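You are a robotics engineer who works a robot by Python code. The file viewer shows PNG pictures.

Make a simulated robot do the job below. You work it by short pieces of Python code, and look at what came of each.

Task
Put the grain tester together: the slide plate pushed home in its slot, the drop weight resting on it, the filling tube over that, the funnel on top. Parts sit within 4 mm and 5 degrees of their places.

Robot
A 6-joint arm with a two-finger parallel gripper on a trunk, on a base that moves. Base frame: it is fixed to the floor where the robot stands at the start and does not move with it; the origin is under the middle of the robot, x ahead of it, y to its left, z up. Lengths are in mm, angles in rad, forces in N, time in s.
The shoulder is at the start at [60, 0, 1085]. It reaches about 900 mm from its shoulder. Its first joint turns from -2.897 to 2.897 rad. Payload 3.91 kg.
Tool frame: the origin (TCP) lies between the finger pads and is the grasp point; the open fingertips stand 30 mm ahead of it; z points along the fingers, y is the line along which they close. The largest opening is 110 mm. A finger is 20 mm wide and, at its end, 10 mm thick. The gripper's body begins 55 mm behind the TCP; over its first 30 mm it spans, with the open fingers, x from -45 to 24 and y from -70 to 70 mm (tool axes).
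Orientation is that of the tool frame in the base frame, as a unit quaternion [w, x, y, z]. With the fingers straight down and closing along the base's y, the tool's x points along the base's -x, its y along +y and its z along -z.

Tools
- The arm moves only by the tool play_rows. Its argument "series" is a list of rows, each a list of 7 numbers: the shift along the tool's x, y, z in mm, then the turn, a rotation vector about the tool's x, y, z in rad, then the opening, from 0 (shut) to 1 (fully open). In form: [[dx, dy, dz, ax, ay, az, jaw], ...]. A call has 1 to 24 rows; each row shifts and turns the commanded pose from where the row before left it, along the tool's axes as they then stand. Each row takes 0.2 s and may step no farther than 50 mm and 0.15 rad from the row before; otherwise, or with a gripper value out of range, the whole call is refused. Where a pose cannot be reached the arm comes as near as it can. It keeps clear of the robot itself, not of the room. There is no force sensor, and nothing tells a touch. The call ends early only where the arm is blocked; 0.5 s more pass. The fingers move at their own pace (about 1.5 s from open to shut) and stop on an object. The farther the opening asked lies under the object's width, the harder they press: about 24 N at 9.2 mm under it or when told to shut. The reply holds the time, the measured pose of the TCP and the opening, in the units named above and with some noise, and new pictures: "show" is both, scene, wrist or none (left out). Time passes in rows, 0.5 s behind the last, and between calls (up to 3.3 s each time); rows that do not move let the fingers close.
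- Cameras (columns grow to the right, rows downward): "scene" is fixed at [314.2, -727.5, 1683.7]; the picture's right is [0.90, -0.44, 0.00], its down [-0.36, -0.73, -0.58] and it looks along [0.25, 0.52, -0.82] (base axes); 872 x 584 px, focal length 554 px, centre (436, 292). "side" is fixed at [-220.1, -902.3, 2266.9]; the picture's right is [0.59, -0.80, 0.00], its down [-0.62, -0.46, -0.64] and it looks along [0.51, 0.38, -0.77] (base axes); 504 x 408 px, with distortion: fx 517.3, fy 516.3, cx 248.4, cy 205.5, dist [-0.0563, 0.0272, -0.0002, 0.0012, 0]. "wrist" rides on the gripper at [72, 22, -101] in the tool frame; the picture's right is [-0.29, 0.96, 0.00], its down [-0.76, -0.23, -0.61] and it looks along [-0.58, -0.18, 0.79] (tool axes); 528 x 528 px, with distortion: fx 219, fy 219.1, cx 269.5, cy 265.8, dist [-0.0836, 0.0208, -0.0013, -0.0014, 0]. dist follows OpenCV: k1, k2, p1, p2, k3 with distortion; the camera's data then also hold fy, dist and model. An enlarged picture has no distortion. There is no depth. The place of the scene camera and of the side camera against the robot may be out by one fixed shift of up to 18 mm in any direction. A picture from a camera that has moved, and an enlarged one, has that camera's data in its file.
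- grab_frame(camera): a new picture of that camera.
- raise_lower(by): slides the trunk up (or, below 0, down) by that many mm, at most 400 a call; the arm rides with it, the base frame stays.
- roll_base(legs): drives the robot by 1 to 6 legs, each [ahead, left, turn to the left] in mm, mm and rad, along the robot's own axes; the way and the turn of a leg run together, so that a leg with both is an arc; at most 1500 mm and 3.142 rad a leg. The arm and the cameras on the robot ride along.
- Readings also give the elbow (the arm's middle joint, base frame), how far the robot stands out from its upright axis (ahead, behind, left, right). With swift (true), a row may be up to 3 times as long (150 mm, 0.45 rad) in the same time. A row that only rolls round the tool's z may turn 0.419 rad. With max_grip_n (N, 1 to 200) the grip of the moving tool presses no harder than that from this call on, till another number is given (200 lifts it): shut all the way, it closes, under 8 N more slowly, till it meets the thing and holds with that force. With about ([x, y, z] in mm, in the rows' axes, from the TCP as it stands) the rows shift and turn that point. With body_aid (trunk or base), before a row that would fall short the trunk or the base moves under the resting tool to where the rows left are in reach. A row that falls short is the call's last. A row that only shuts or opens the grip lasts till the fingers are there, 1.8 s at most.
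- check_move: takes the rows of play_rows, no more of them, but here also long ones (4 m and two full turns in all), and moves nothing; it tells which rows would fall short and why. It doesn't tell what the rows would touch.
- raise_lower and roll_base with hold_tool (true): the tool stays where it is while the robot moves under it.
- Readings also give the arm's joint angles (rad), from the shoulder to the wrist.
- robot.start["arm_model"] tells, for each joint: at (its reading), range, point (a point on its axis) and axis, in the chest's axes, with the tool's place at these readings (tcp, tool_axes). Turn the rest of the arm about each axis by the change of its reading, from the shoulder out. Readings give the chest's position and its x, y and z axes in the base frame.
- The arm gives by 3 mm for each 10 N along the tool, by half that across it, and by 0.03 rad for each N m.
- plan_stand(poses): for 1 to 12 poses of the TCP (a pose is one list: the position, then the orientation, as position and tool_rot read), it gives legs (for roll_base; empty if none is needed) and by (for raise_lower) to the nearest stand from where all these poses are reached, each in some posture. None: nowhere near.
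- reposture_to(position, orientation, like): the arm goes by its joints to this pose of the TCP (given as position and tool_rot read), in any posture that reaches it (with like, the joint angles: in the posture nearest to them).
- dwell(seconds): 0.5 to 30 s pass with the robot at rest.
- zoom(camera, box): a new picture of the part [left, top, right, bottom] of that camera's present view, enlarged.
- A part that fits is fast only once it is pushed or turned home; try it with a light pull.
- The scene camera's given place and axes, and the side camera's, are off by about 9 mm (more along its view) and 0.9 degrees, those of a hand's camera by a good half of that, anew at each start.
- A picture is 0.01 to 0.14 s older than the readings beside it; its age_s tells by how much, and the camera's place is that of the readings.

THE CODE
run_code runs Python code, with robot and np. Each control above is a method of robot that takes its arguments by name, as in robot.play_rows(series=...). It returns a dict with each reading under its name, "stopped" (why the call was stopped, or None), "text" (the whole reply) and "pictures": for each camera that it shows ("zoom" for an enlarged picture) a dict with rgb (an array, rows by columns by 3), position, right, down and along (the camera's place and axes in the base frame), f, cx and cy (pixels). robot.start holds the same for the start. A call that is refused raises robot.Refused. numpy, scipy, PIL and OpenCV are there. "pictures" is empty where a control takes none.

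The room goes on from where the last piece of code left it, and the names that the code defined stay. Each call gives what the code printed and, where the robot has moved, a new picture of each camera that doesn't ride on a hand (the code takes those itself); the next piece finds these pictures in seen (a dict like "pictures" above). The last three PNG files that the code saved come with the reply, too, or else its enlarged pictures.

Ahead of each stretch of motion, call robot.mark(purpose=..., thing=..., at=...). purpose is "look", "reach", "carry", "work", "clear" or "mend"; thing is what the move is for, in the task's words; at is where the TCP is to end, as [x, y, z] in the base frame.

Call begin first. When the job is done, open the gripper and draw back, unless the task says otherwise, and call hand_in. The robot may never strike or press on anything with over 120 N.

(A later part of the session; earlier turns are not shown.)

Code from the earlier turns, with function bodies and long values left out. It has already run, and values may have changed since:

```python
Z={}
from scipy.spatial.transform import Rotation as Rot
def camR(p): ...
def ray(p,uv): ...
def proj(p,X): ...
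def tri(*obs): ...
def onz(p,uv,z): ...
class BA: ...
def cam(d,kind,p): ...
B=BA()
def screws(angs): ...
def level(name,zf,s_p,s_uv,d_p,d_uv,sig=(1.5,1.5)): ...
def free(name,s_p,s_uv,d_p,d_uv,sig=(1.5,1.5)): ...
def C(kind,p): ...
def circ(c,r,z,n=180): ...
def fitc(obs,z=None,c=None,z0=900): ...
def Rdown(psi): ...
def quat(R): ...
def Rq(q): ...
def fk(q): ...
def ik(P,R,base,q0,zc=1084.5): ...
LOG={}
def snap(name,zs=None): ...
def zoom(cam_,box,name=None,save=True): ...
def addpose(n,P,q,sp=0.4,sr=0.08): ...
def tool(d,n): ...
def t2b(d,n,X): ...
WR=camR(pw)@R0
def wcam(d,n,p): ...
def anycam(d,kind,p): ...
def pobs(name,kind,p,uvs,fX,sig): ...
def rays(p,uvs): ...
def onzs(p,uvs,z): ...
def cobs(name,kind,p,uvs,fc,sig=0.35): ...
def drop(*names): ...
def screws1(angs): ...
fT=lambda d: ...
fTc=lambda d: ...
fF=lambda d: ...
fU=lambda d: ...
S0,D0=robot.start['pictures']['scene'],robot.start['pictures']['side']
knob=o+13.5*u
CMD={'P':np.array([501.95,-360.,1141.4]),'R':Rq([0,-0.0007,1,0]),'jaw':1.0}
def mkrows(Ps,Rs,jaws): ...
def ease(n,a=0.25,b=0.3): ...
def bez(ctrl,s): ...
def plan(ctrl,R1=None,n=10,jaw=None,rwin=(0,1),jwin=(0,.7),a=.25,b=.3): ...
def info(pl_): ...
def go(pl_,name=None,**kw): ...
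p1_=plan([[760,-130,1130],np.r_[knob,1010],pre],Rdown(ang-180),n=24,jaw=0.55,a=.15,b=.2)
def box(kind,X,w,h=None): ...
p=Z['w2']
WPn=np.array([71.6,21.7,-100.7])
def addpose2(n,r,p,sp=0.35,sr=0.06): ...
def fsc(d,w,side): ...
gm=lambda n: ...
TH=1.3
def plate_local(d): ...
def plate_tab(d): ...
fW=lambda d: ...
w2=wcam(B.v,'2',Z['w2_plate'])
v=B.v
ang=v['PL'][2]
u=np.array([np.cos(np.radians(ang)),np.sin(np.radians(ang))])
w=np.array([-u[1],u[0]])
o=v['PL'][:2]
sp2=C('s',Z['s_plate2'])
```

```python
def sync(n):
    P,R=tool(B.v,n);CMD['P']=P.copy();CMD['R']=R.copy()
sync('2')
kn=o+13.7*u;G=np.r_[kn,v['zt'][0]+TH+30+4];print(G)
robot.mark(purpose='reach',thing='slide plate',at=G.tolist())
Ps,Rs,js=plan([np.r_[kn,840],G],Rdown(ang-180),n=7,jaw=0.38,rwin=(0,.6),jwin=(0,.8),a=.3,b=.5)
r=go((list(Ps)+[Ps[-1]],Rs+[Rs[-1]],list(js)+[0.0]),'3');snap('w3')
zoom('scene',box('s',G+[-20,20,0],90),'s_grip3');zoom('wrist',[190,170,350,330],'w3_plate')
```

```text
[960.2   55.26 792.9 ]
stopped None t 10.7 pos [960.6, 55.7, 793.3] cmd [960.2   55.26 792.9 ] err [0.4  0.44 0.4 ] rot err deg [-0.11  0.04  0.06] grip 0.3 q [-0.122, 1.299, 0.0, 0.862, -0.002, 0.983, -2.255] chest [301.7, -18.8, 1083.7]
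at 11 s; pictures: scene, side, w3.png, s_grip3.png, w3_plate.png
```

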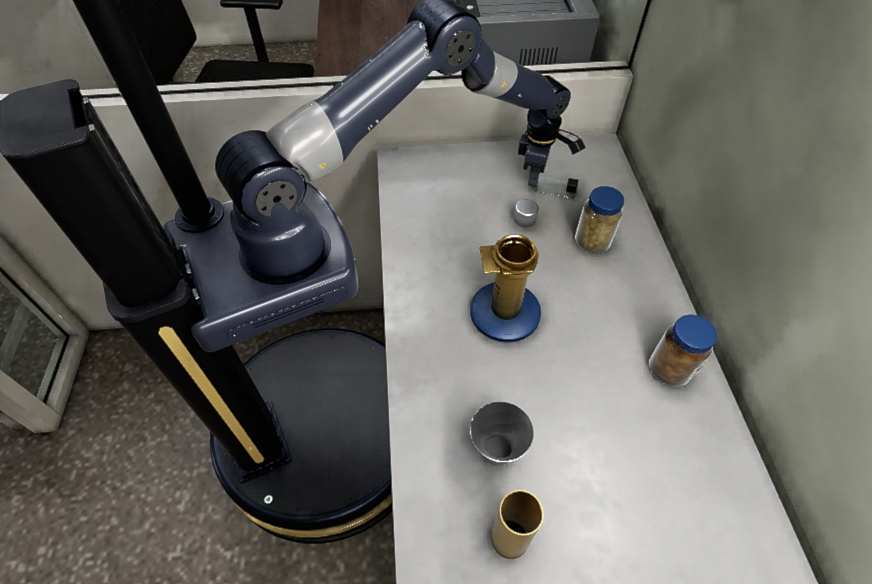

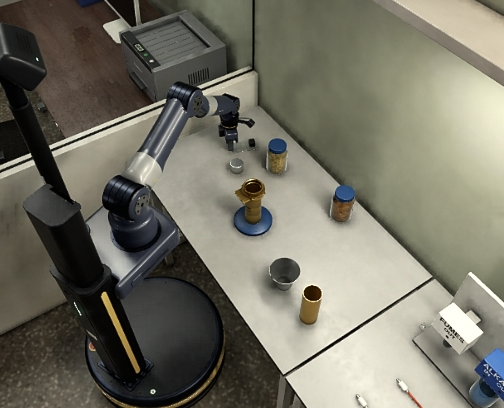

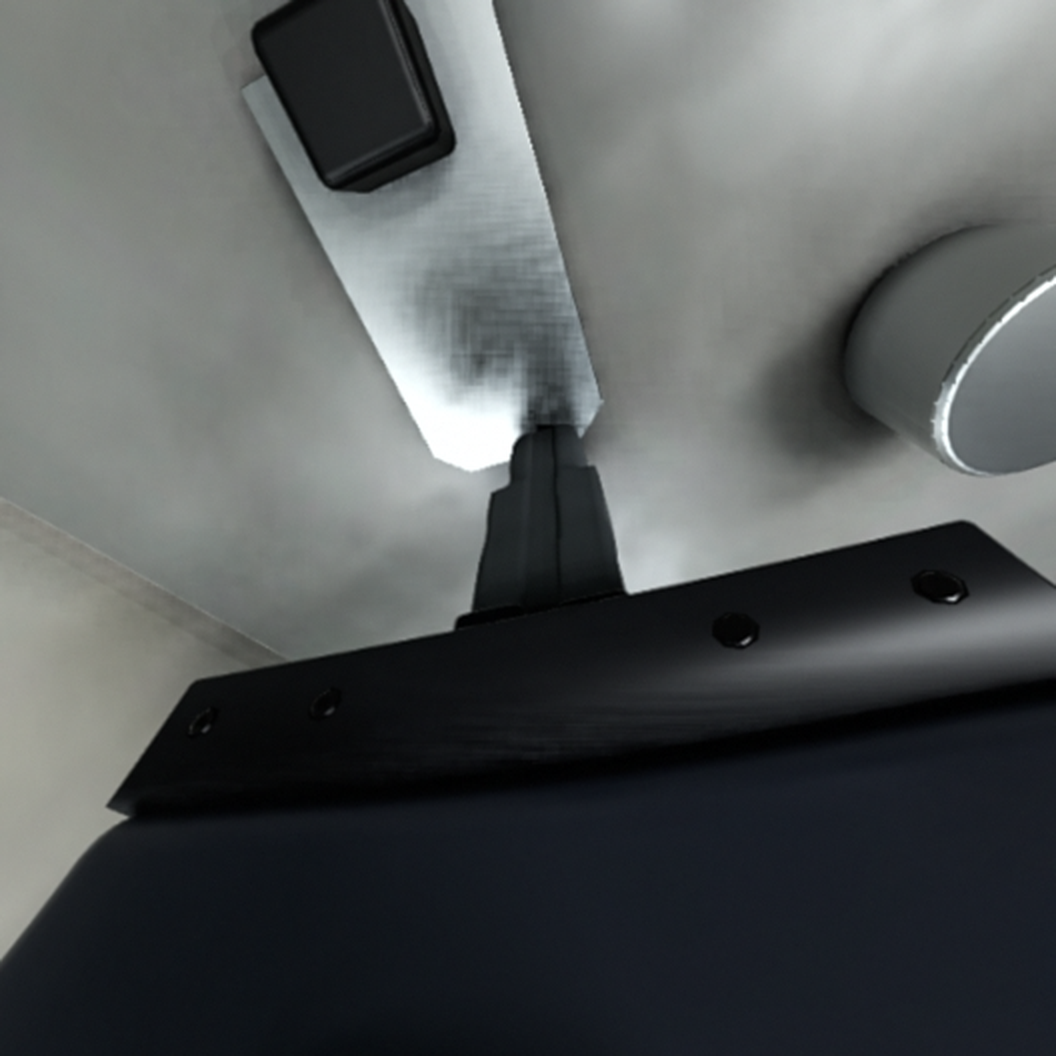

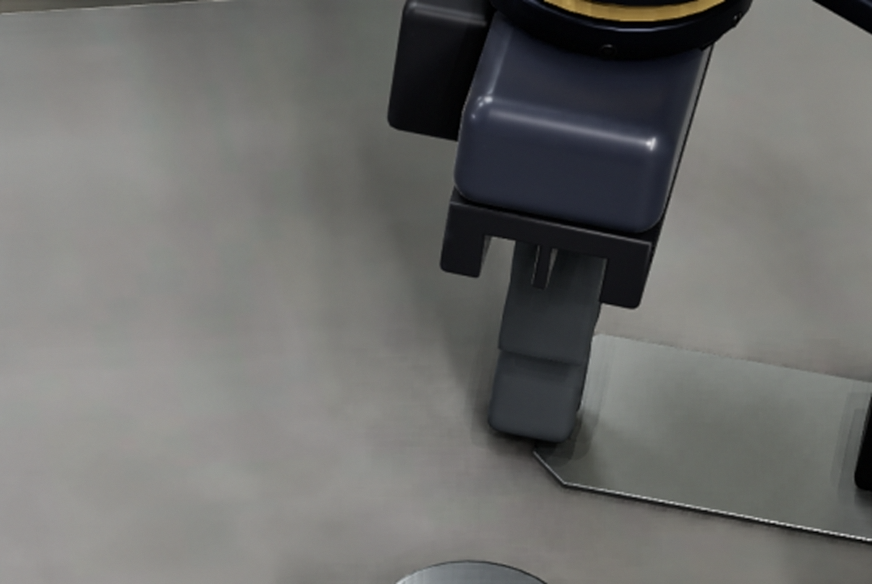

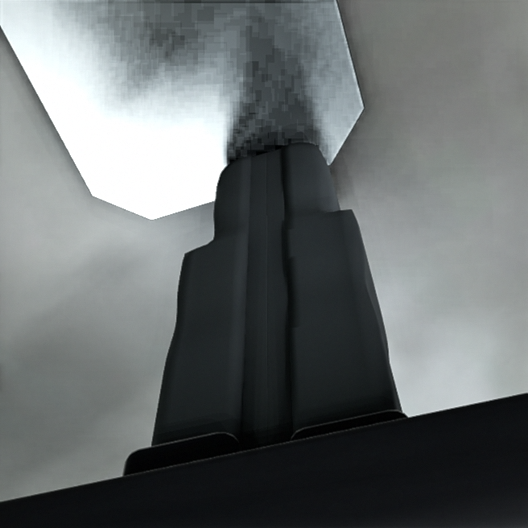

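```python
zoom('scene',[515,160,593,212],'s_plate3');zoom('side',[218,128,266,167],'d_plate3');zoom('wrist',[100,0,340,240],'w3_plate2')
```

```text
at 11 s; pictures: s_plate3.png, d_plate3.png, w3_plate2.png
```

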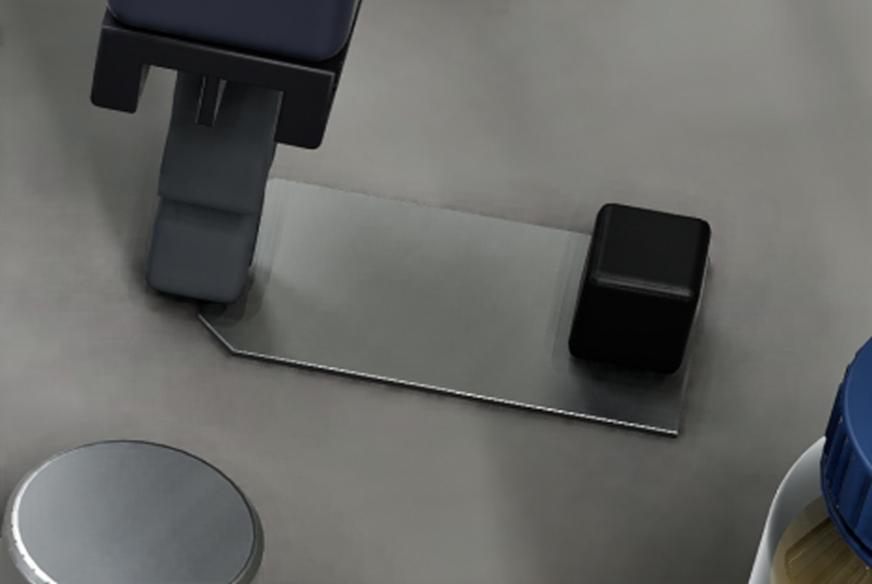

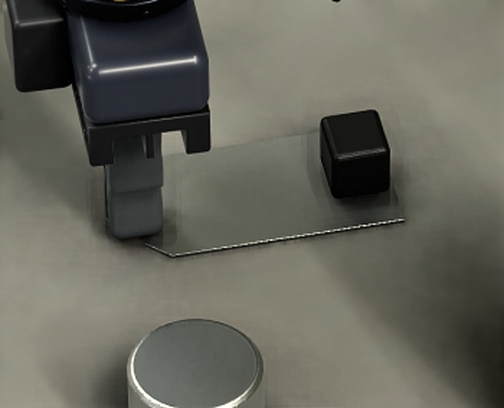

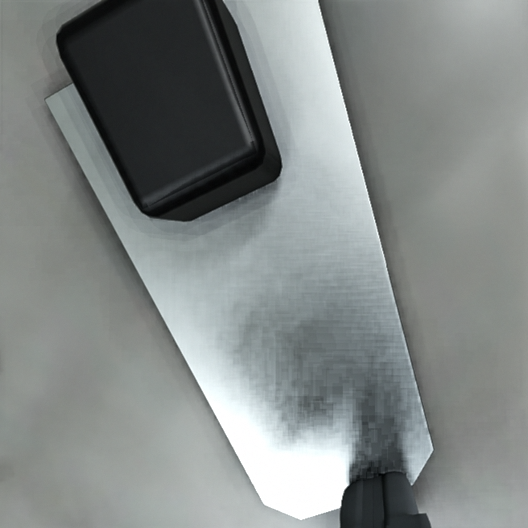

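```python
addpose2('3',LOG['3'],Z['w3'])
B.var('PL2',[1040,-10,138.])
def plate_tab2(d): return plate_local(d)@Rot.from_euler('z',d['PL2'][2],degrees=True).as_matrix().T+[d['PL2'][0],d['PL2'][1],d['zt'][0]+TH]
pobs('pl2_s','s',Z['s_plate3'],[(677,433),(234,350),(199,314)],lambda d:plate_tab2(d)[:3],2.)
pobs('pl2_d','d',Z['d_plate3'],[(405,219),(173,256),(146,244)],lambda d:plate_tab2(d)[:3],2.)
pobs('pl2_w','w3',Z['w3_plate'],[(363,108),(152,219),(93,196)],lambda d:plate_tab2(d)[[1,3,4]],1.5)
pobs('pl2_w2','w3',Z['w3_plate2'],[(46,99)],lambda d:plate_tab2(d)[[5]],1.5)
B.solve(show=False);v=B.v
for n in ['w_p','w_r','zt','PL','PL2','PD','pad','P3','T','W','zsh']: print(n,v[n],B.sd[n])
print({n:round(float(np.sqrt(np.mean(np.square(f(v))))),1) for n,f in B.res if n.startswith('pl')})
def knobof(PL): return PL[:2]+13.7*np.array([np.cos(np.radians(PL[2])),np.sin(np.radians(PL[2]))])
print(knobof(v['PL']),knobof(v['PL2']),knobof(v['PL2'])-knobof(v['PL']))
```

```text
w_p [-9.2  -5.65  8.6 ] [0.37 0.39 1.08]
w_r [-0.12  0.39 -0.02] [0.12 0.12 0.1 ]
zt [757.61] [1.16]
PL [970.17  45.75 136.25] [0.36 0.38 0.13]
PL2 [1043.87   -9.15  137.95] [0.4  0.4  0.19]
PD [102.65  27.76  93.77  18.82] [0.23 0.12 0.22 0.17]
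pad [ 9.59 29.56] [0.16 1.02]
P3 [961.1   54.48 793.22] [0.3  0.3  0.32]
T [ 710.21 -236.64  955.27   34.  ] [0.85 0.92 1.74 0.14]
W [883.88 -32.51 797.52  23.29] [0.4  0.37 1.15 0.13]
zsh [931.88] [1.93]
{'pl_s': 0.3, 'pl_d': 0.7, 'pl_w': 0.3, 'pl2_s': 0.3, 'pl2_d': 0.4, 'pl2_w': 0.4, 'pl2_w2': 0.1}
[960.27  55.22] [1033.7     0.03] [ 73.43 -55.19]
at 11 s; pictures: none, as the robot has not moved
```

```python
sync('3');kn=knobof(v['PL2']);ang=v['PL2'][2];G=np.r_[kn,v['zt'][0]+TH+30+4]
p_=plan([CMD['P']+[0,0,55],np.r_[kn,865],G],Rdown(ang-180),n=10,jaw=0.48,jwin=(0,.2),a=.35,b=.4)
info(p_);print(p_[0],p_[2])
robot.mark(purpose='mend',thing='slide plate',at=G.tolist())
r=go(p_,'4');snap('w4')
zoom('scene',box('s',G+[-20,20,0],90),'s_grip4');zoom('wrist',[190,170,350,330],'w4_plate')
```

```text
max step 20.1 max turn 0.004
every row is in reach
[[ 961.27   54.35  797.71]
 [ 963.55   52.64  809.94]
 [ 971.36   46.78  825.16]
 [ 984.57   36.87  836.58]
 [1000.26   25.11  840.91]
 [1015.9    13.38  836.64]
 [1027.5     4.68  823.49]
 [1032.48    0.94  807.98]
 [1033.63    0.08  796.85]
 [1033.7     0.03  792.91]] [0.07 0.28 0.48 0.48 0.48 0.48 0.48 0.48 0.48 0.48]
stopped None t 13.2 pos [1032.6, 2.4, 793.7] cmd [1033.7     0.03  792.91] err [-1.1   2.37  0.79] rot err deg [ 0.02 -0.26 -0.04] grip 52.7 q [-0.03, 1.522, 0.0, 0.37, 0.0, 1.244, -2.375] chest [301.8, -19.0, 1083.7]
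at 13 s; pictures: scene, side, w4.png, s_grip4.png, w4_plate.png
```

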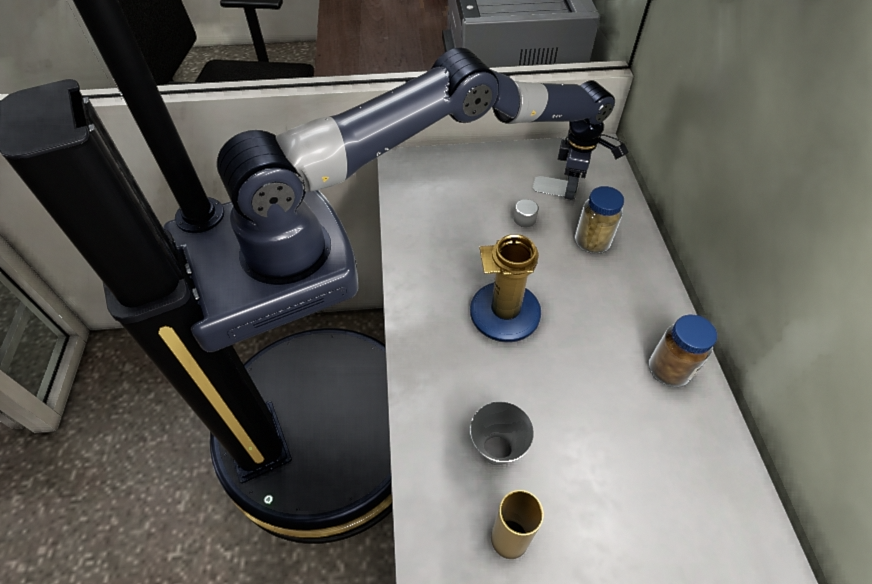

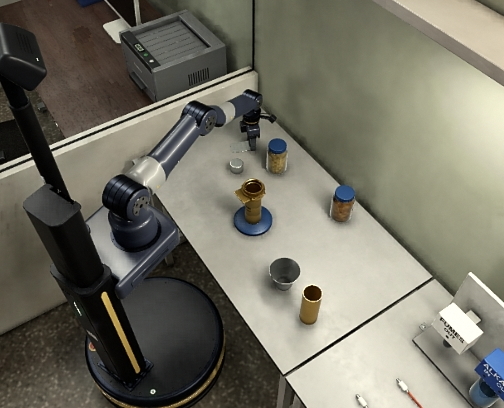

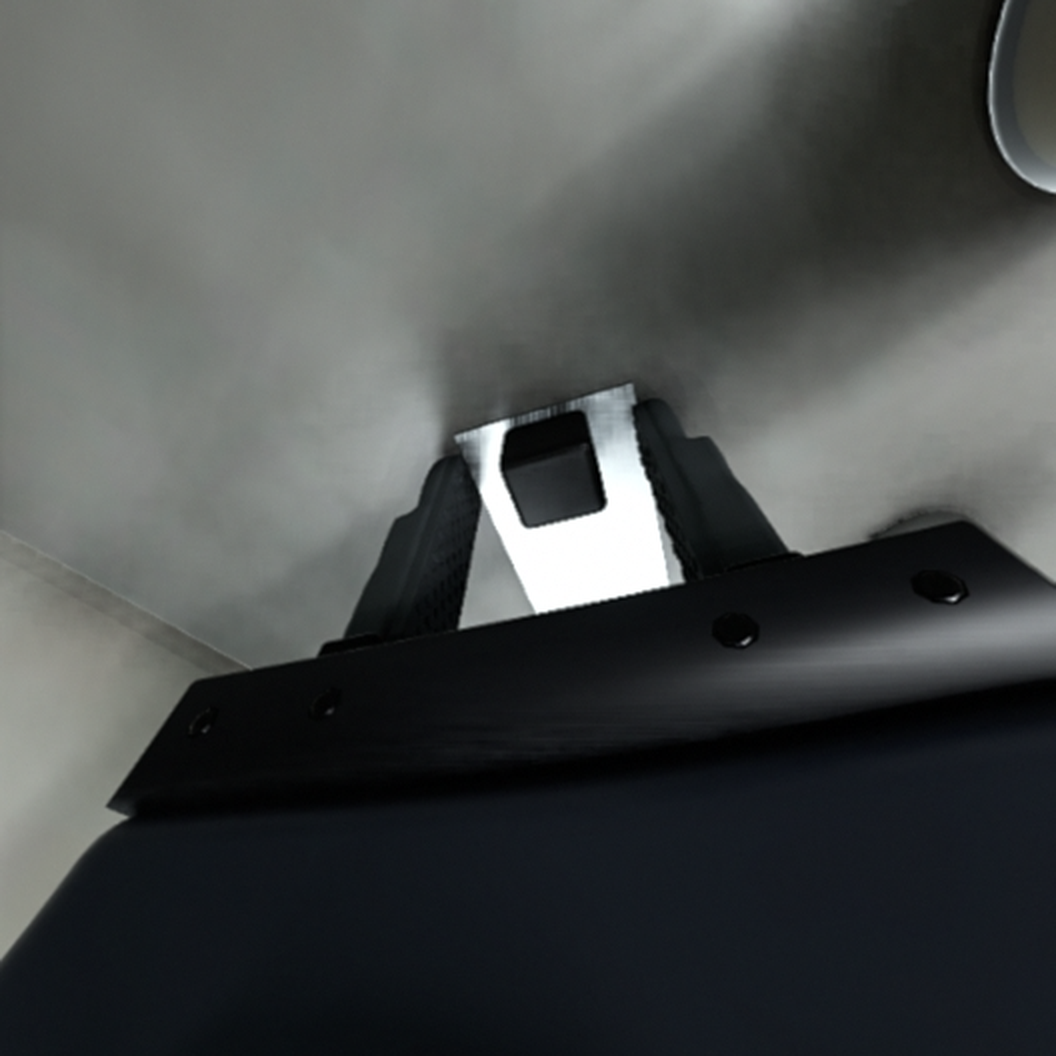

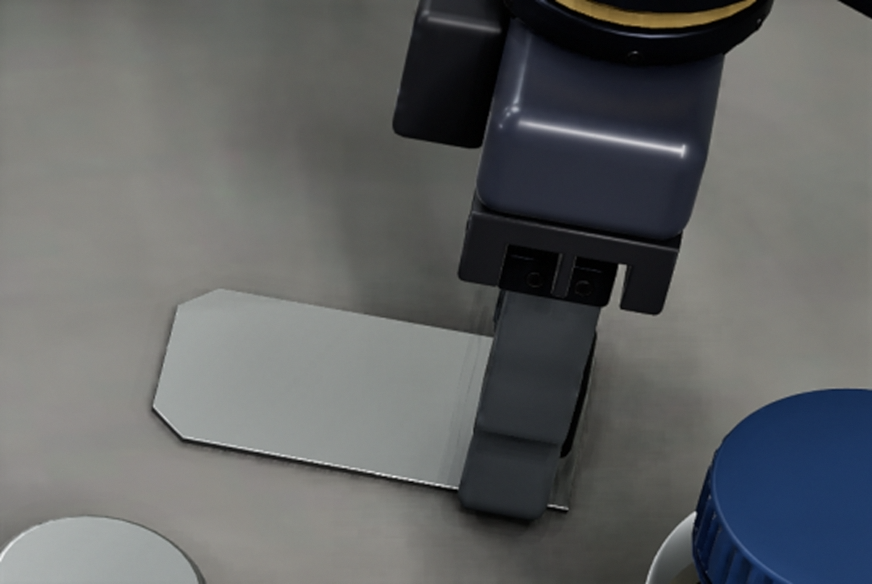

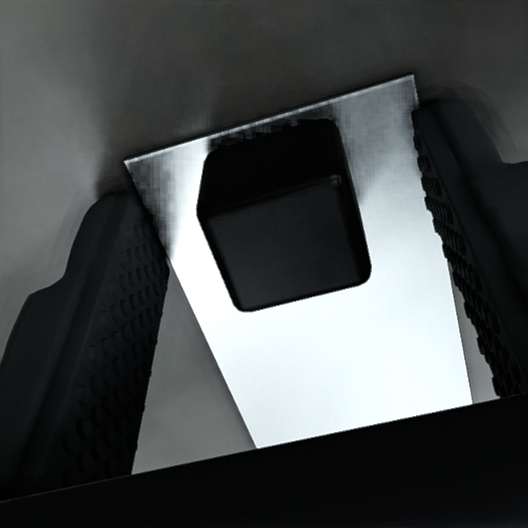

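```python
addpose2('4',LOG['4'],Z['w4'])
pobs('pl2_w4','w4',Z['w4_plate'],[(414,76),(124,161)],lambda d:plate_tab2(d)[[0,5]],1.5)
pobs('pl2_s4','s',Z['s_grip4'],[(568,508),(182,437),(153,407),(177,305),(219,289)],lambda d:plate_tab2(d)[:5],1.5)
pobs('g4s','s',Z['s_grip4'],[(583,287),(534,279)],lambda d:t2b(d,'4',fsc(d,52.7,1)),1.5)
B.solve(show=False);v=B.v;sync('4');kn=knobof(v['PL2']);print(v['PL2'],v['zt'],kn-CMD['P'][:2],CMD['P'])
G=np.r_[kn,v['zt'][0]+TH+30+4];R_=Rdown(v['PL2'][2]-180)
robot.mark(purpose='mend',thing='slide plate',at=G.tolist())
r=go(([G,G],[R_,R_],[0.36,0.0]),'5');snap('w5')
zoom('scene',box('s',G+[-20,20,0],90),'s_grip5');zoom('wrist',[190,170,350,330],'w5_plate')
```

```text
[1043.66   -8.94  138.02] [758.57] [ 0.61 -1.67] [1032.87    1.9   792.65]
stopped None t 14.2 pos [1034.4, 0.7, 792.5] cmd [1033.47    0.23  793.87] err [ 0.93  0.47 -1.37] rot err deg [0.04 0.11 0.4 ] grip 25.2 q [-0.026, 1.529, 0.0, 0.347, 0.002, 1.264, -2.388] chest [301.9, -19.0, 1083.7]
at 14 s; pictures: scene, side, w5.png, s_grip5.png, w5_plate.png
```

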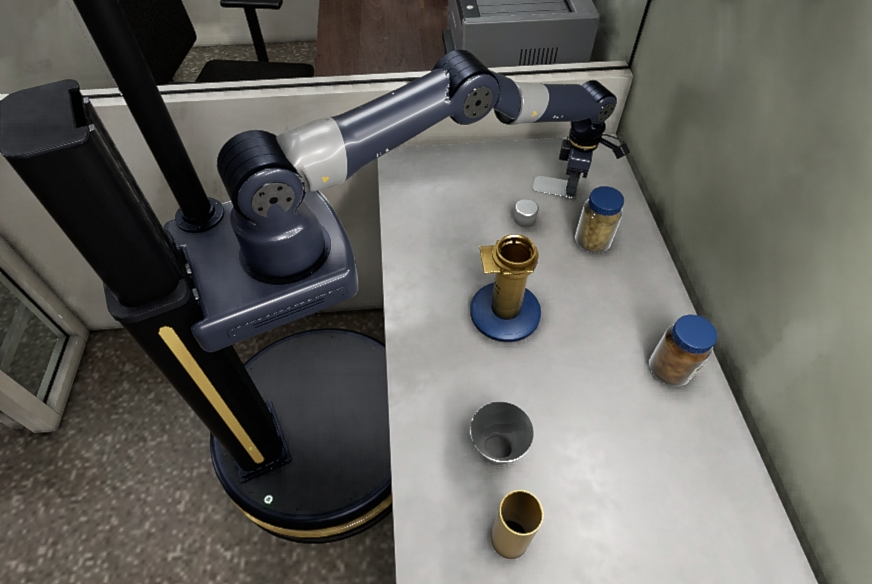

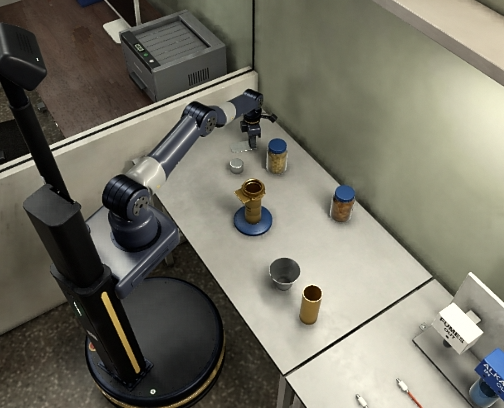

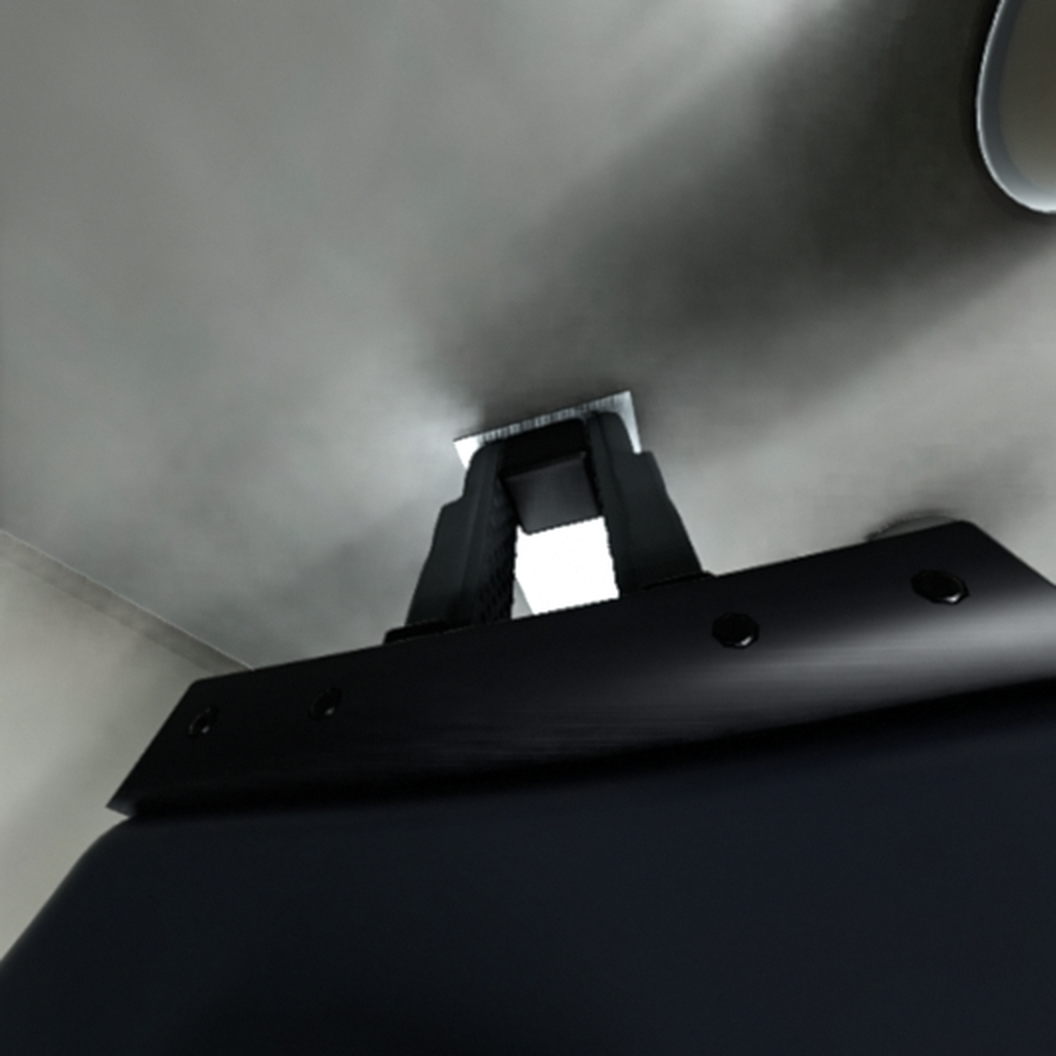

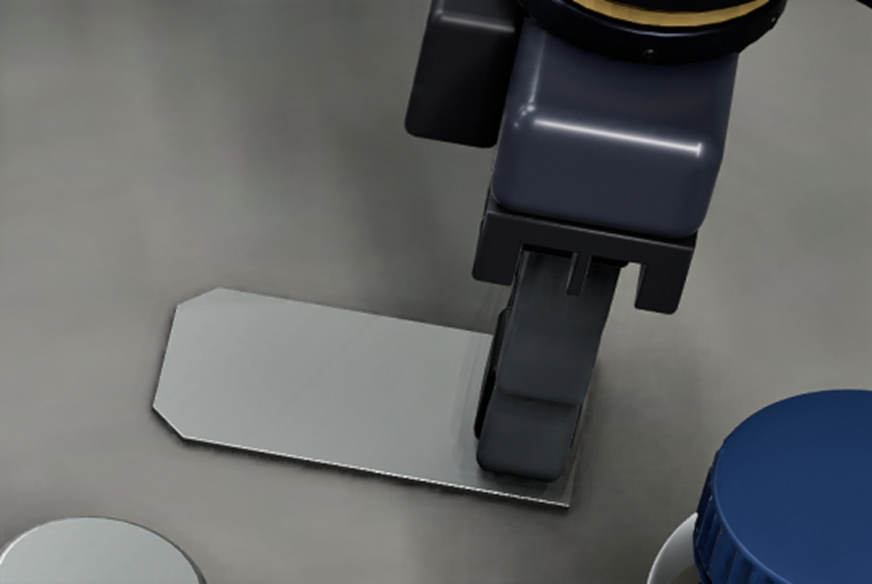

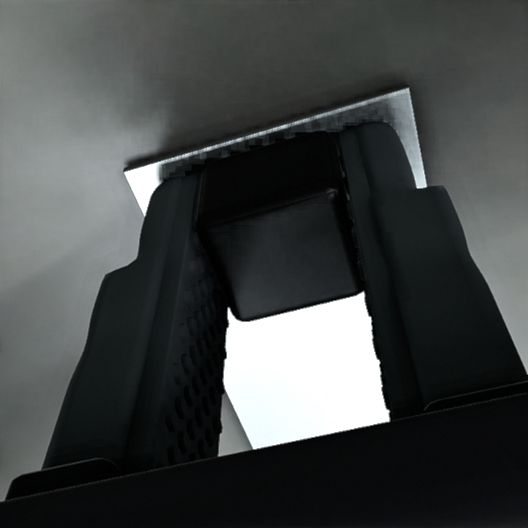

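```python
addpose2('5',LOG['5'],Z['w5'])
B.var('PL3',v['PL2'])
def plate_tab3(d): return plate_local(d)@Rot.from_euler('z',d['PL3'][2],degrees=True).as_matrix().T+[d['PL3'][0],d['PL3'][1],d['zt'][0]+TH]
pobs('pl3_w5','w5',Z['w5_plate'],[(409,88),(123,171)],lambda d:plate_tab3(d)[[0,5]],1.5)
pobs('pl3_s5','s',Z['s_grip5'],[(568,506),(182,436),(153,407),(177,305),(219,288)],lambda d:plate_tab3(d)[:5],1.5)
B.solve(show=False);v=B.v
P5,R5=tool(v,'5');PLT=(plate_tab3(v)-P5)@R5;print(P5,v['zt'],PLT)
CMD['P']=(CMD['P']+P5)/2
W1=np.array([712,-140,1035.])
p_=plan([CMD['P']+[0,0,170],[900,-60,1050],W1],Rdown(197),n=20,rwin=(.14,1),a=.2,b=.25)
info(p_)
for P,R in zip(p_[0][::2],p_[1][::2]): print(P,'tip',P+R@PLT[2:4].mean(0),'cam',P+R@[90,27,-85])
robot.mark(purpose='carry',thing='slide plate',at=W1.tolist())
r=go(p_,'6');snap('w6')
def wbox(n,X,w):
    c=proj(wcam(B.v,n,Z['w'+n]),X)[0];c=np.clip(c,w/2,528-w/2);return [c[0]-w/2,c[1]-w/2,c[0]+w/2,c[1]+w/2]
addpose2('6',LOG['6'],Z['w6'])
zoom('wrist',wbox('6',[697,-231,940],130),'w6_top');zoom('wrist',[190,170,350,330],'w6_plate')
```

```text
[1034.55    0.32  792.97] [758.55] [[ 12.71  27.46  33.11]
 [-80.87  27.41  33.12]
 [-89.75  18.54  33.13]
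 [-89.73 -19.21  33.14]
 [-80.84 -28.07  33.14]
 [ 12.73 -28.03  33.13]]
max step 29.0 max turn 0.147
every row is in reach
[1033.96    0.25  799.08] tip [967.47  60.52 765.94] cam [1082.8   -80.02  884.08]
[1030.53   -1.29  839.09] tip [964.04  58.98 805.95] cam [1079.37  -81.56  924.09]
[1015.18   -8.15  893.85] tip [960.43  62.96 860.71] cam [1049.01  -95.81  978.85]
[986.63 -20.83 942.49] tip [954.77  63.06 909.36] cam [ 993.7  -114.53 1027.49]
[947.1  -38.28 980.94] tip [940.84  51.24 947.81] cam [ 926.8  -130.02 1065.94]
[ 900.37  -58.77 1008.28] tip [920.23  28.74 975.15] cam [ 854.42 -140.73 1093.28]
[ 849.68  -80.84 1025.6 ] tip [893.98  -2.8  992.46] cam [ 782.01 -146.03 1110.6 ]
[ 797.11 -103.56 1034.54] tip [ 862.08  -41.65 1001.4 ] cam [ 713.5  -146.42 1119.54]
[ 747.11 -125.02 1036.63] tip [ 826.45  -83.1  1003.5 ] cam [ 654.99 -143.54 1121.63]
[ 716.16 -138.23 1035.32] tip [ 801.46 -110.35 1002.18] cam [ 622.24 -140.87 1120.32]
stopped None t 19.1 pos [712.9, -140.4, 1034.9] cmd [ 712. -140. 1035.] err [ 0.9 -0.4 -0.1] rot err deg [0.   0.   0.49] grip 25.2 q [0.335, 0.356, 0.0, 1.744, 0.0, 1.042, -0.639] chest [300.8, -17.8, 1083.7]
at 19 s; pictures: scene, side, w6.png, w6_top.png, w6_plate.png
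```

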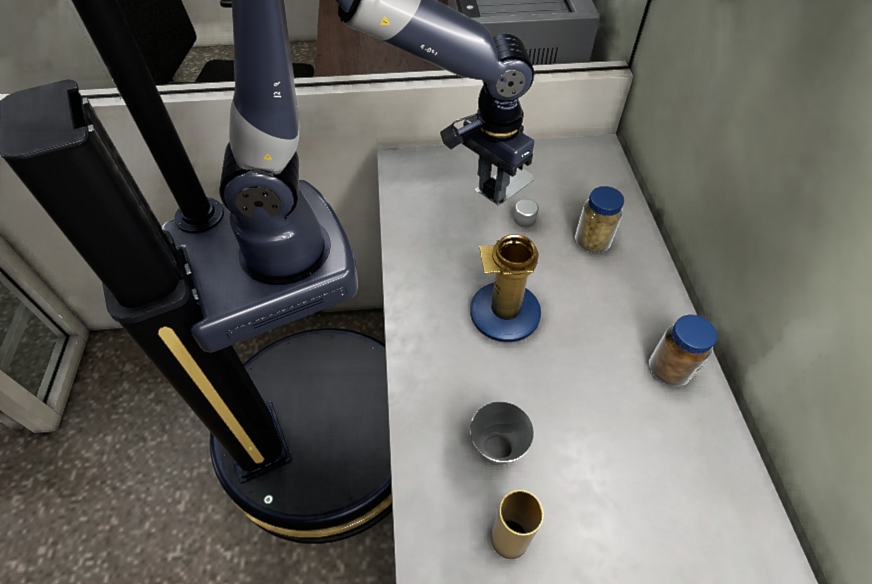

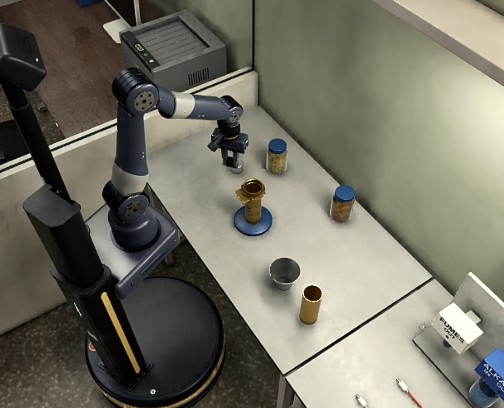

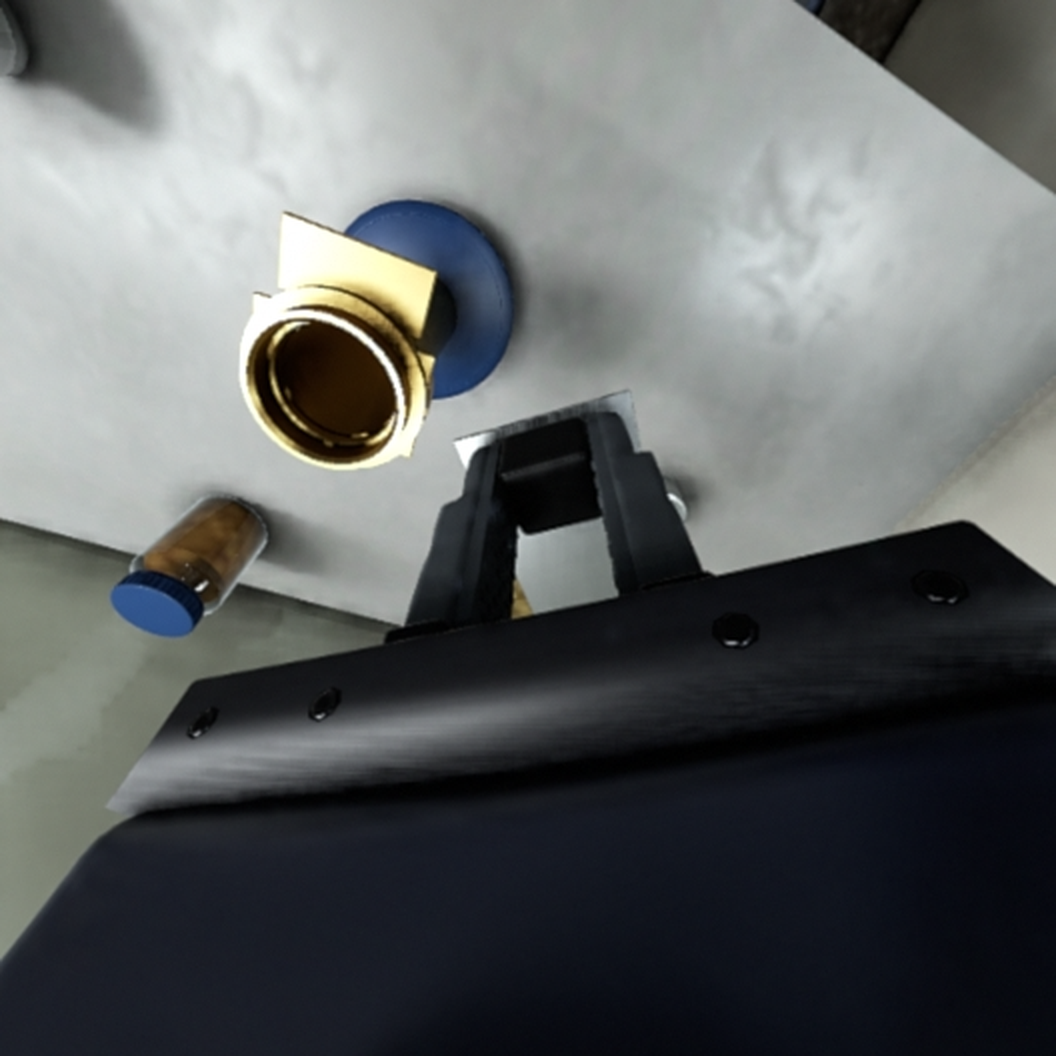

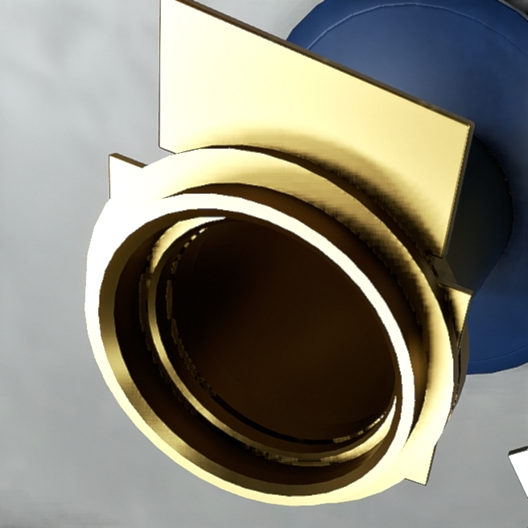

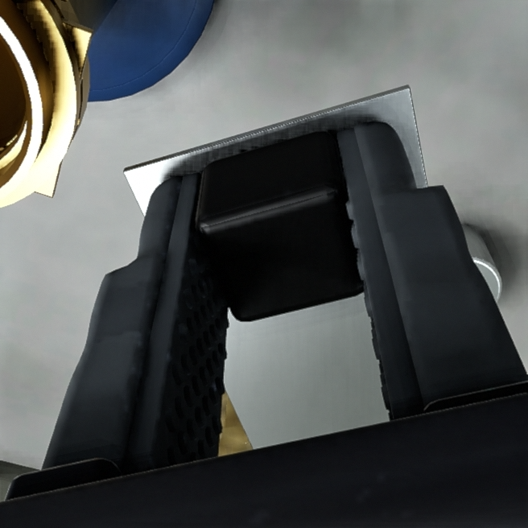

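```python
zoom('wrist',[112,95,232,215],'w6_top2');zoom('scene',box('s',CMD['P']+[30,10,10],130),'s_grip6');zoom('side',box('d',CMD['P']+[20,10,20],66),'d_grip6')
```

```text
at 19 s; pictures: w6_top2.png, s_grip6.png, d_grip6.png
```

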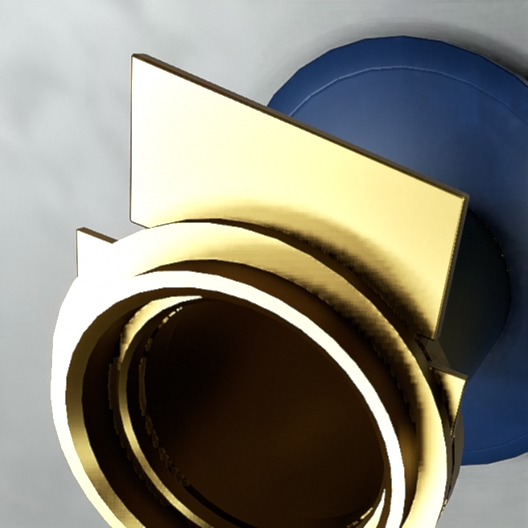

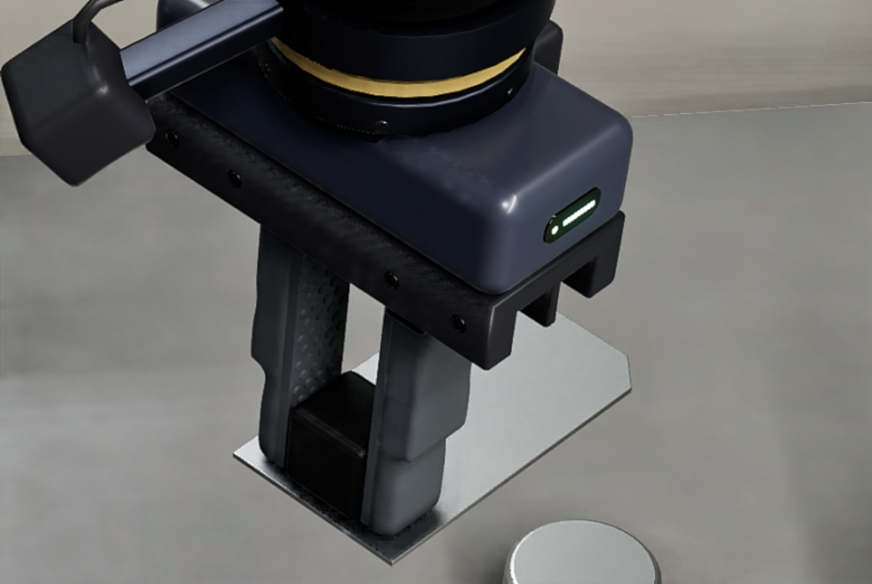

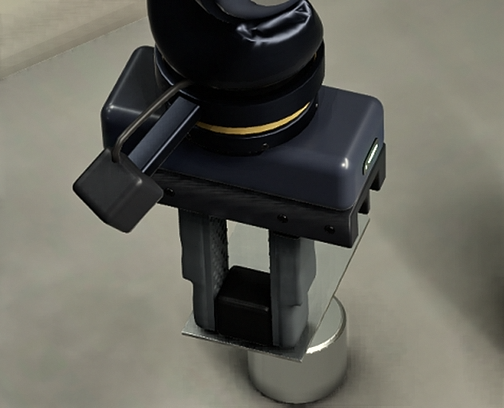

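```python
drop('A','B','rail1','rail2');B.res=[r for r in B.res if r[0]!='B_w1']
B.var('th',[-21.2]);B.var('SH',[56,29.6,31]);B.var('RL',[25.5,36,3])
def tst(d,pts):
    pts=np.atleast_2d(np.array(pts,float));return pts@Rot.from_euler('z',d['th'][0],degrees=True).as_matrix().T+[d['T'][0],d['T'][1],d['zsh'][0]]
def TP(d,names):
    Ls,Ws,L2=d['SH'];Lr,Wr,zr=d['RL']
    m={'A':[-Ls,Ws,0],'B':[-Ls,-Ws,0],'C':[-L2,-Ws,0],'D':[-L2,Ws,0],'r1':[-Lr,-Wr,zr],'r2':[Lr,-Wr,zr],'r3':[-Lr,Wr,zr],'r4':[Lr,Wr,zr]}
    return tst(d,[m[n] for n in names.split()])
def tobs(name,kind,p,uvs,names,sig): pobs(name,kind,p,uvs,lambda d:TP(d,names),sig)
tobs('H_s','s',Z['s_top'],[(136,206),(184,470),(342,457),(379,481),(681,459),(309,147)],'A B C r1 r2 r3',1.5)
tobs('H_d','d',Z['d_top'],[(61,211),(168,337),(245,301),(273,303),(418,233),(136,142)],'A B C r1 r2 r3',1.5)
tobs('H_w1','w1',Z['w1_base'],[(270,269),(243,333),(219,347),(178,455)],'B C r1 r2',1.5)
tobs('H_w6','w6',Z['w6_top2'],[(465,198),(132.5,58),(131,221),(436,336),(77,231),(465,377)],'A B C D r1 r3',1.2)
tobs('H_w6b','w6',Z['w6_top'],[(425,485)],'r4',1.2)
cobs('Tc_w6','w6',Z['w6_top'],[(99,305),(205,208),(402,395),(330,265),(290,496),(150,425)],fTc,.3)
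cobs('T_w6','w6',Z['w6_top'],[(205,194),(414,395),(340,253)],fT,.3)
B.var('IH',[0,0,0,0,0,0],np.array([.3,.3,.3,.3,.7,.3]))
def plate_tool(d):
    P,R=tool(d,'5');X=(plate_tab3(d)-P)@R;c=np.array([0,0,20.])
    return (X-c)@Rot.from_rotvec(np.radians(d['IH'][3:])).as_matrix().T+c+d['IH'][:3]
pobs('ih_w6','w6',Z['w6_plate'],[(408,87),(123,171)],lambda d:t2b(d,'6',plate_tool(d)[[0,5]]),1.5)
pobs('ih_s6','s',Z['s_grip6'],[(233,453),(627,355),(631,387),(392,561)],lambda d:t2b(d,'6',plate_tool(d)[[0,3,4,5]]),1.5)
pobs('ih_d6','d',Z['d_grip6'],[(181,332),(302,359)],lambda d:t2b(d,'6',plate_tool(d)[[0,5]]),1.5)
pobs('g6s','s',Z['s_grip6'],[(555,230)],lambda d:t2b(d,'6',d['led']),1.2)
pobs('g6d','d',Z['d_grip6'],[(367,168)],lambda d:t2b(d,'6',d['led']),1.5)
B.solve();v=B.v;print(plate_tool(v))
```

```text
s_p [2.37 4.14 0.65] +- [3.46 3.46 4.73]
s_r [-1.3  -0.24 -0.58] +- [0.04 0.04 0.05]
d_p [-3.37  0.16  0.71] +- [3.54 3.46 4.76]
d_r [ 0.34 -0.08 -0.62] +- [0.04 0.05 0.05]
shared [-2.81 -2.82 -7.77] +- [3.66 3.84 4.5 ]
w_p [-8.65 -5.6   8.39] +- [0.32 0.34 1.07]
w_r [-0.01  0.38 -0.1 ] +- [0.1  0.11 0.07]
screw [251.72 255.91   0.06] +- [0.34 2.24 0.07]
zt [758.58] +- [1.11]
tc1 [681.22 345.57] +- [1.27 1.66]
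tc2 [1257.02  121.14] +- [1.67 1.63]
zsh [932.03] +- [1.16]
P0 [ 202.86 -342.03 1141.73] +- [0.34 0.4  0.37]
R0 [-0.02  0.    0.  ] +- [0.08 0.08 0.08]
P1 [ 502.25 -360.43 1141.33] +- [0.32 0.33 0.34]
R1 [-0.01  0.03 -0.01] +- [0.07 0.07 0.07]
led [  6.44 -57.62 -87.06] +- [0.22 0.45 1.15]
pad [ 9.66 29.59] +- [0.16 1.02]
b1 [299.69 -19.17  -0.01] +- [0.45 0.44 0.07]
T [ 712.15 -234.92  953.45   33.99] +- [0.3  0.3  1.16 0.12]
Tc [31.36] +- [0.11]
F [ 556.3  -471.5   842.51   49.97] +- [0.5  0.39 1.36 0.13]
U [ 502.85 -601.53  907.58   29.15] +- [0.51 0.42 1.29 0.16]
P2 [959.74  56.19 880.31] +- [0.24 0.25 0.28]
R2 [-0.    0.    0.03] +- [0.05 0.06 0.06]
fs [  5.48  17.15 -47.66] +- [0.1  0.53 1.18]
PL [970.09  45.51 136.22] +- [0.28 0.3  0.13]
PD [102.51  27.77  93.63  18.89] +- [0.17 0.08 0.16 0.14]
W [883.99 -32.58 798.32  23.27] +- [0.32 0.31 1.12 0.12]
P3 [960.95  54.81 793.56] +- [0.25 0.26 0.33]
R3 [ 0.   -0.    0.02] +- [0.06 0.06 0.06]
PL2 [1043.78   -9.02  137.98] +- [0.29 0.3  0.14]
P4 [1032.95    1.88  792.71] +- [0.25 0.26 0.33]
R4 [-0.02 -0.02 -0.01] +- [0.06 0.06 0.06]
P5 [1034.57    0.34  792.95] +- [0.27 0.28 0.3 ]
R5 [-0.  0.  0.] +- [0.06 0.06 0.06]
PL3 [1044.34   -7.95  138.33] +- [0.3  0.32 0.18]
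P6 [ 712.74 -141.22 1035.26] +- [0.27 0.28 0.29]
R6 [ 0.01  0.02 -0.06] +- [0.06 0.06 0.06]
th [-21.14] +- [0.11]
SH [57.47 29.72 30.59] +- [0.15 0.1  0.19]
RL [25.83 37.84  3.22] +- [0.11 0.12 0.26]
IH [ 0.03 -0.04 -0.02  0.1   0.15 -0.05] +- [0.21 0.2  0.26 0.27 0.29 0.22]
{'scr_s': 0.3, 'scr_d': 0.2, 'tc1_s': 0.3, 'tc1_d': 0.4, 'tc2_s': 0.5, 'tc2_d': 0.9, 'padR': 0.6, 'padL': 0.6, 'scr1s': 0.3, 'scr1d': 0.3, 'T_s': 1.0, 'T_d': 1.0, 'Tc_s': 0.9, 'Tc_d': 1.1, 'F_s': 0.3, 'F_d': 0.4, 'F_w1': 0.3, 'U_s': 0.5, 'U_d': 0.5, 'U_w1': 0.3, 'Uf_w1': 0.3, 'g0s': 0.3, 'g0d': 1.2, 'g1s': 0.4, 'g1d': 0.4, 'g2s': 0.3, 'g2d': 1.2, 'pl_s': 0.4, 'pl_d': 0.8, 'pl_w': 0.4, 'padL2': 1.1, 'W_s': 0.9, 'W_d': 0.8, 'W_w': 1.6, 'pl2_s': 0.4, 'pl2_d': 0.5, 'pl2_w': 0.6, 'pl2_w2': 0.5, 'pl2_w4': 1.2, 'pl2_s4': 0.4, 'g4s': 0.8, 'pl3_w5': 0.3, 'pl3_s5': 0.4, 'H_s': 0.3, 'H_d': 0.7, 'H_w1': 0.3, 'H_w6': 1.1, 'H_w6b': 0.6, 'Tc_w6': 1.7, 'T_w6': 0.9, 'ih_w6': 0.3, 'ih_s6': 0.2, 'ih_d6': 0.8, 'g6s': 0.2, 'g6d': 0.6}
[[ 12.89  27.4   33.06]
 [-80.73  27.44  33.32]
 [-89.62  18.56  33.33]
 [-89.64 -19.21  33.27]
 [-80.75 -28.1   33.23]
 [ 12.87 -28.13  32.97]]
at 19 s; pictures: none, as the robot has not moved
```

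```python
def tframe(): 
    th=np.radians(B.v['th'][0]);return np.r_[B.v['T'][:2],B.v['zsh'][0]],np.array([[np.cos(th),-np.sin(th),0],[np.sin(th),np.cos(th),0],[0,0,1]])
PT=plate_tool(v);tipT=PT[2:4].mean(0)+[0,0,TH]   # underside of the tip
def plate_pose(utip,h,lat=0,pitch=0,yaw=0):
    O,Rt=tframe();R=Rdown(B.v['th'][0]+180+yaw)
    R=Rot.from_rotvec(Rt[:,1]*np.radians(pitch)).as_matrix()@R   # pitch>0: nose down
    return O+Rt@[utip,lat,h]-R@tipT,R
P7,R7=plate_pose(-48,3.0);print(P7)
O,Rt=tframe()
CMD['P']=(CMD['P']+tool(v,'6')[0])/2
p_=plan([[640,-150,1035],P7+Rt@[-35,5,30],P7],R7,n=11,rwin=(0,.8),a=.25,b=.5)
grid=np.array([[x,y,34.6] for x in np.linspace(-89.6,13,22) for y in np.linspace(-28,28,9)])
for P,R in zip(p_[0],p_[1]):
    L=(P+grid@R.T-O)@Rt;print(P,'min r',np.hypot(L[:,0],L[:,1]).min().round(1),'h',L[:,2].min().round(1))
info(p_)
```

```text
[ 583.91 -184.98  969.63]
[ 706.32 -141.41 1035.04] min r 64.0 h 68.4
[ 690.13 -143.7  1034.05] min r 65.8 h 67.4
[ 669.12 -147.03 1031.29] min r 63.3 h 64.7
[ 648.23 -150.8  1026.93] min r 55.0 h 60.3
[ 627.85 -155.11 1020.95] min r 41.3 h 54.3
[ 608.32 -160.16 1013.06] min r 35.7 h 46.4
[ 591.18 -166.13 1002.96] min r 47.0 h 36.3
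[ 579.74 -173.06  990.76] min r 56.3 h 24.1
[ 578.07 -179.81  978.71] min r 55.4 h 12.1
[ 581.96 -183.79  971.71] min r 50.3 h 5.1
[ 583.91 -184.98  969.63] min r 48.0 h 3.0
max step 21.7 max turn 0.103
every row is in reach
at 19 s; pictures: scene, side
```

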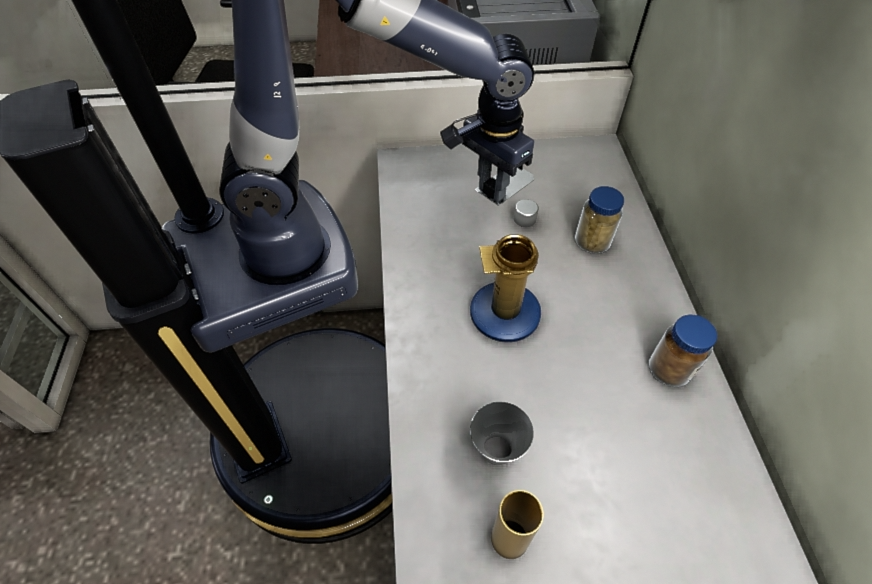

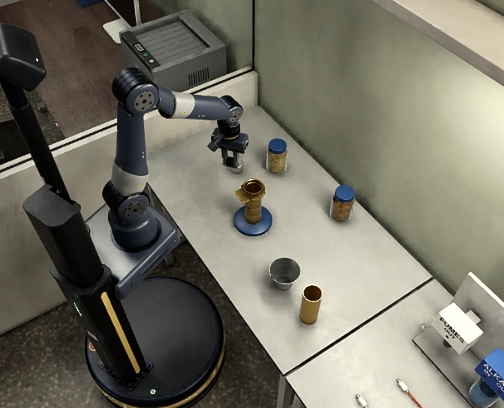

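```python
robot.mark(purpose='carry',thing='slide plate',at=P7.tolist())
r=go(p_,'7');snap('w7');addpose2('7',LOG['7'],Z['w7'])
c_=O+Rt@[-55,0,5]
zoom('scene',box('s',c_,130),'s_7');zoom('side',box('d',c_,60),'d_7');zoom('wrist',[190,170,350,330],'w7_plate',save=False)
```

```text
stopped None t 21.6 pos [583.0, -186.4, 969.3] cmd [ 583.91 -184.98  969.63] err [-0.91 -1.42 -0.33] rot err deg [-0.02 -0.11  0.63] grip 25.2 q [0.644, 0.284, 0.0, 2.112, 0.0, 0.744, -0.283] chest [300.5, -17.9, 1083.7]
at 22 s; pictures: scene, side, w7.png, s_7.png, d_7.png
```

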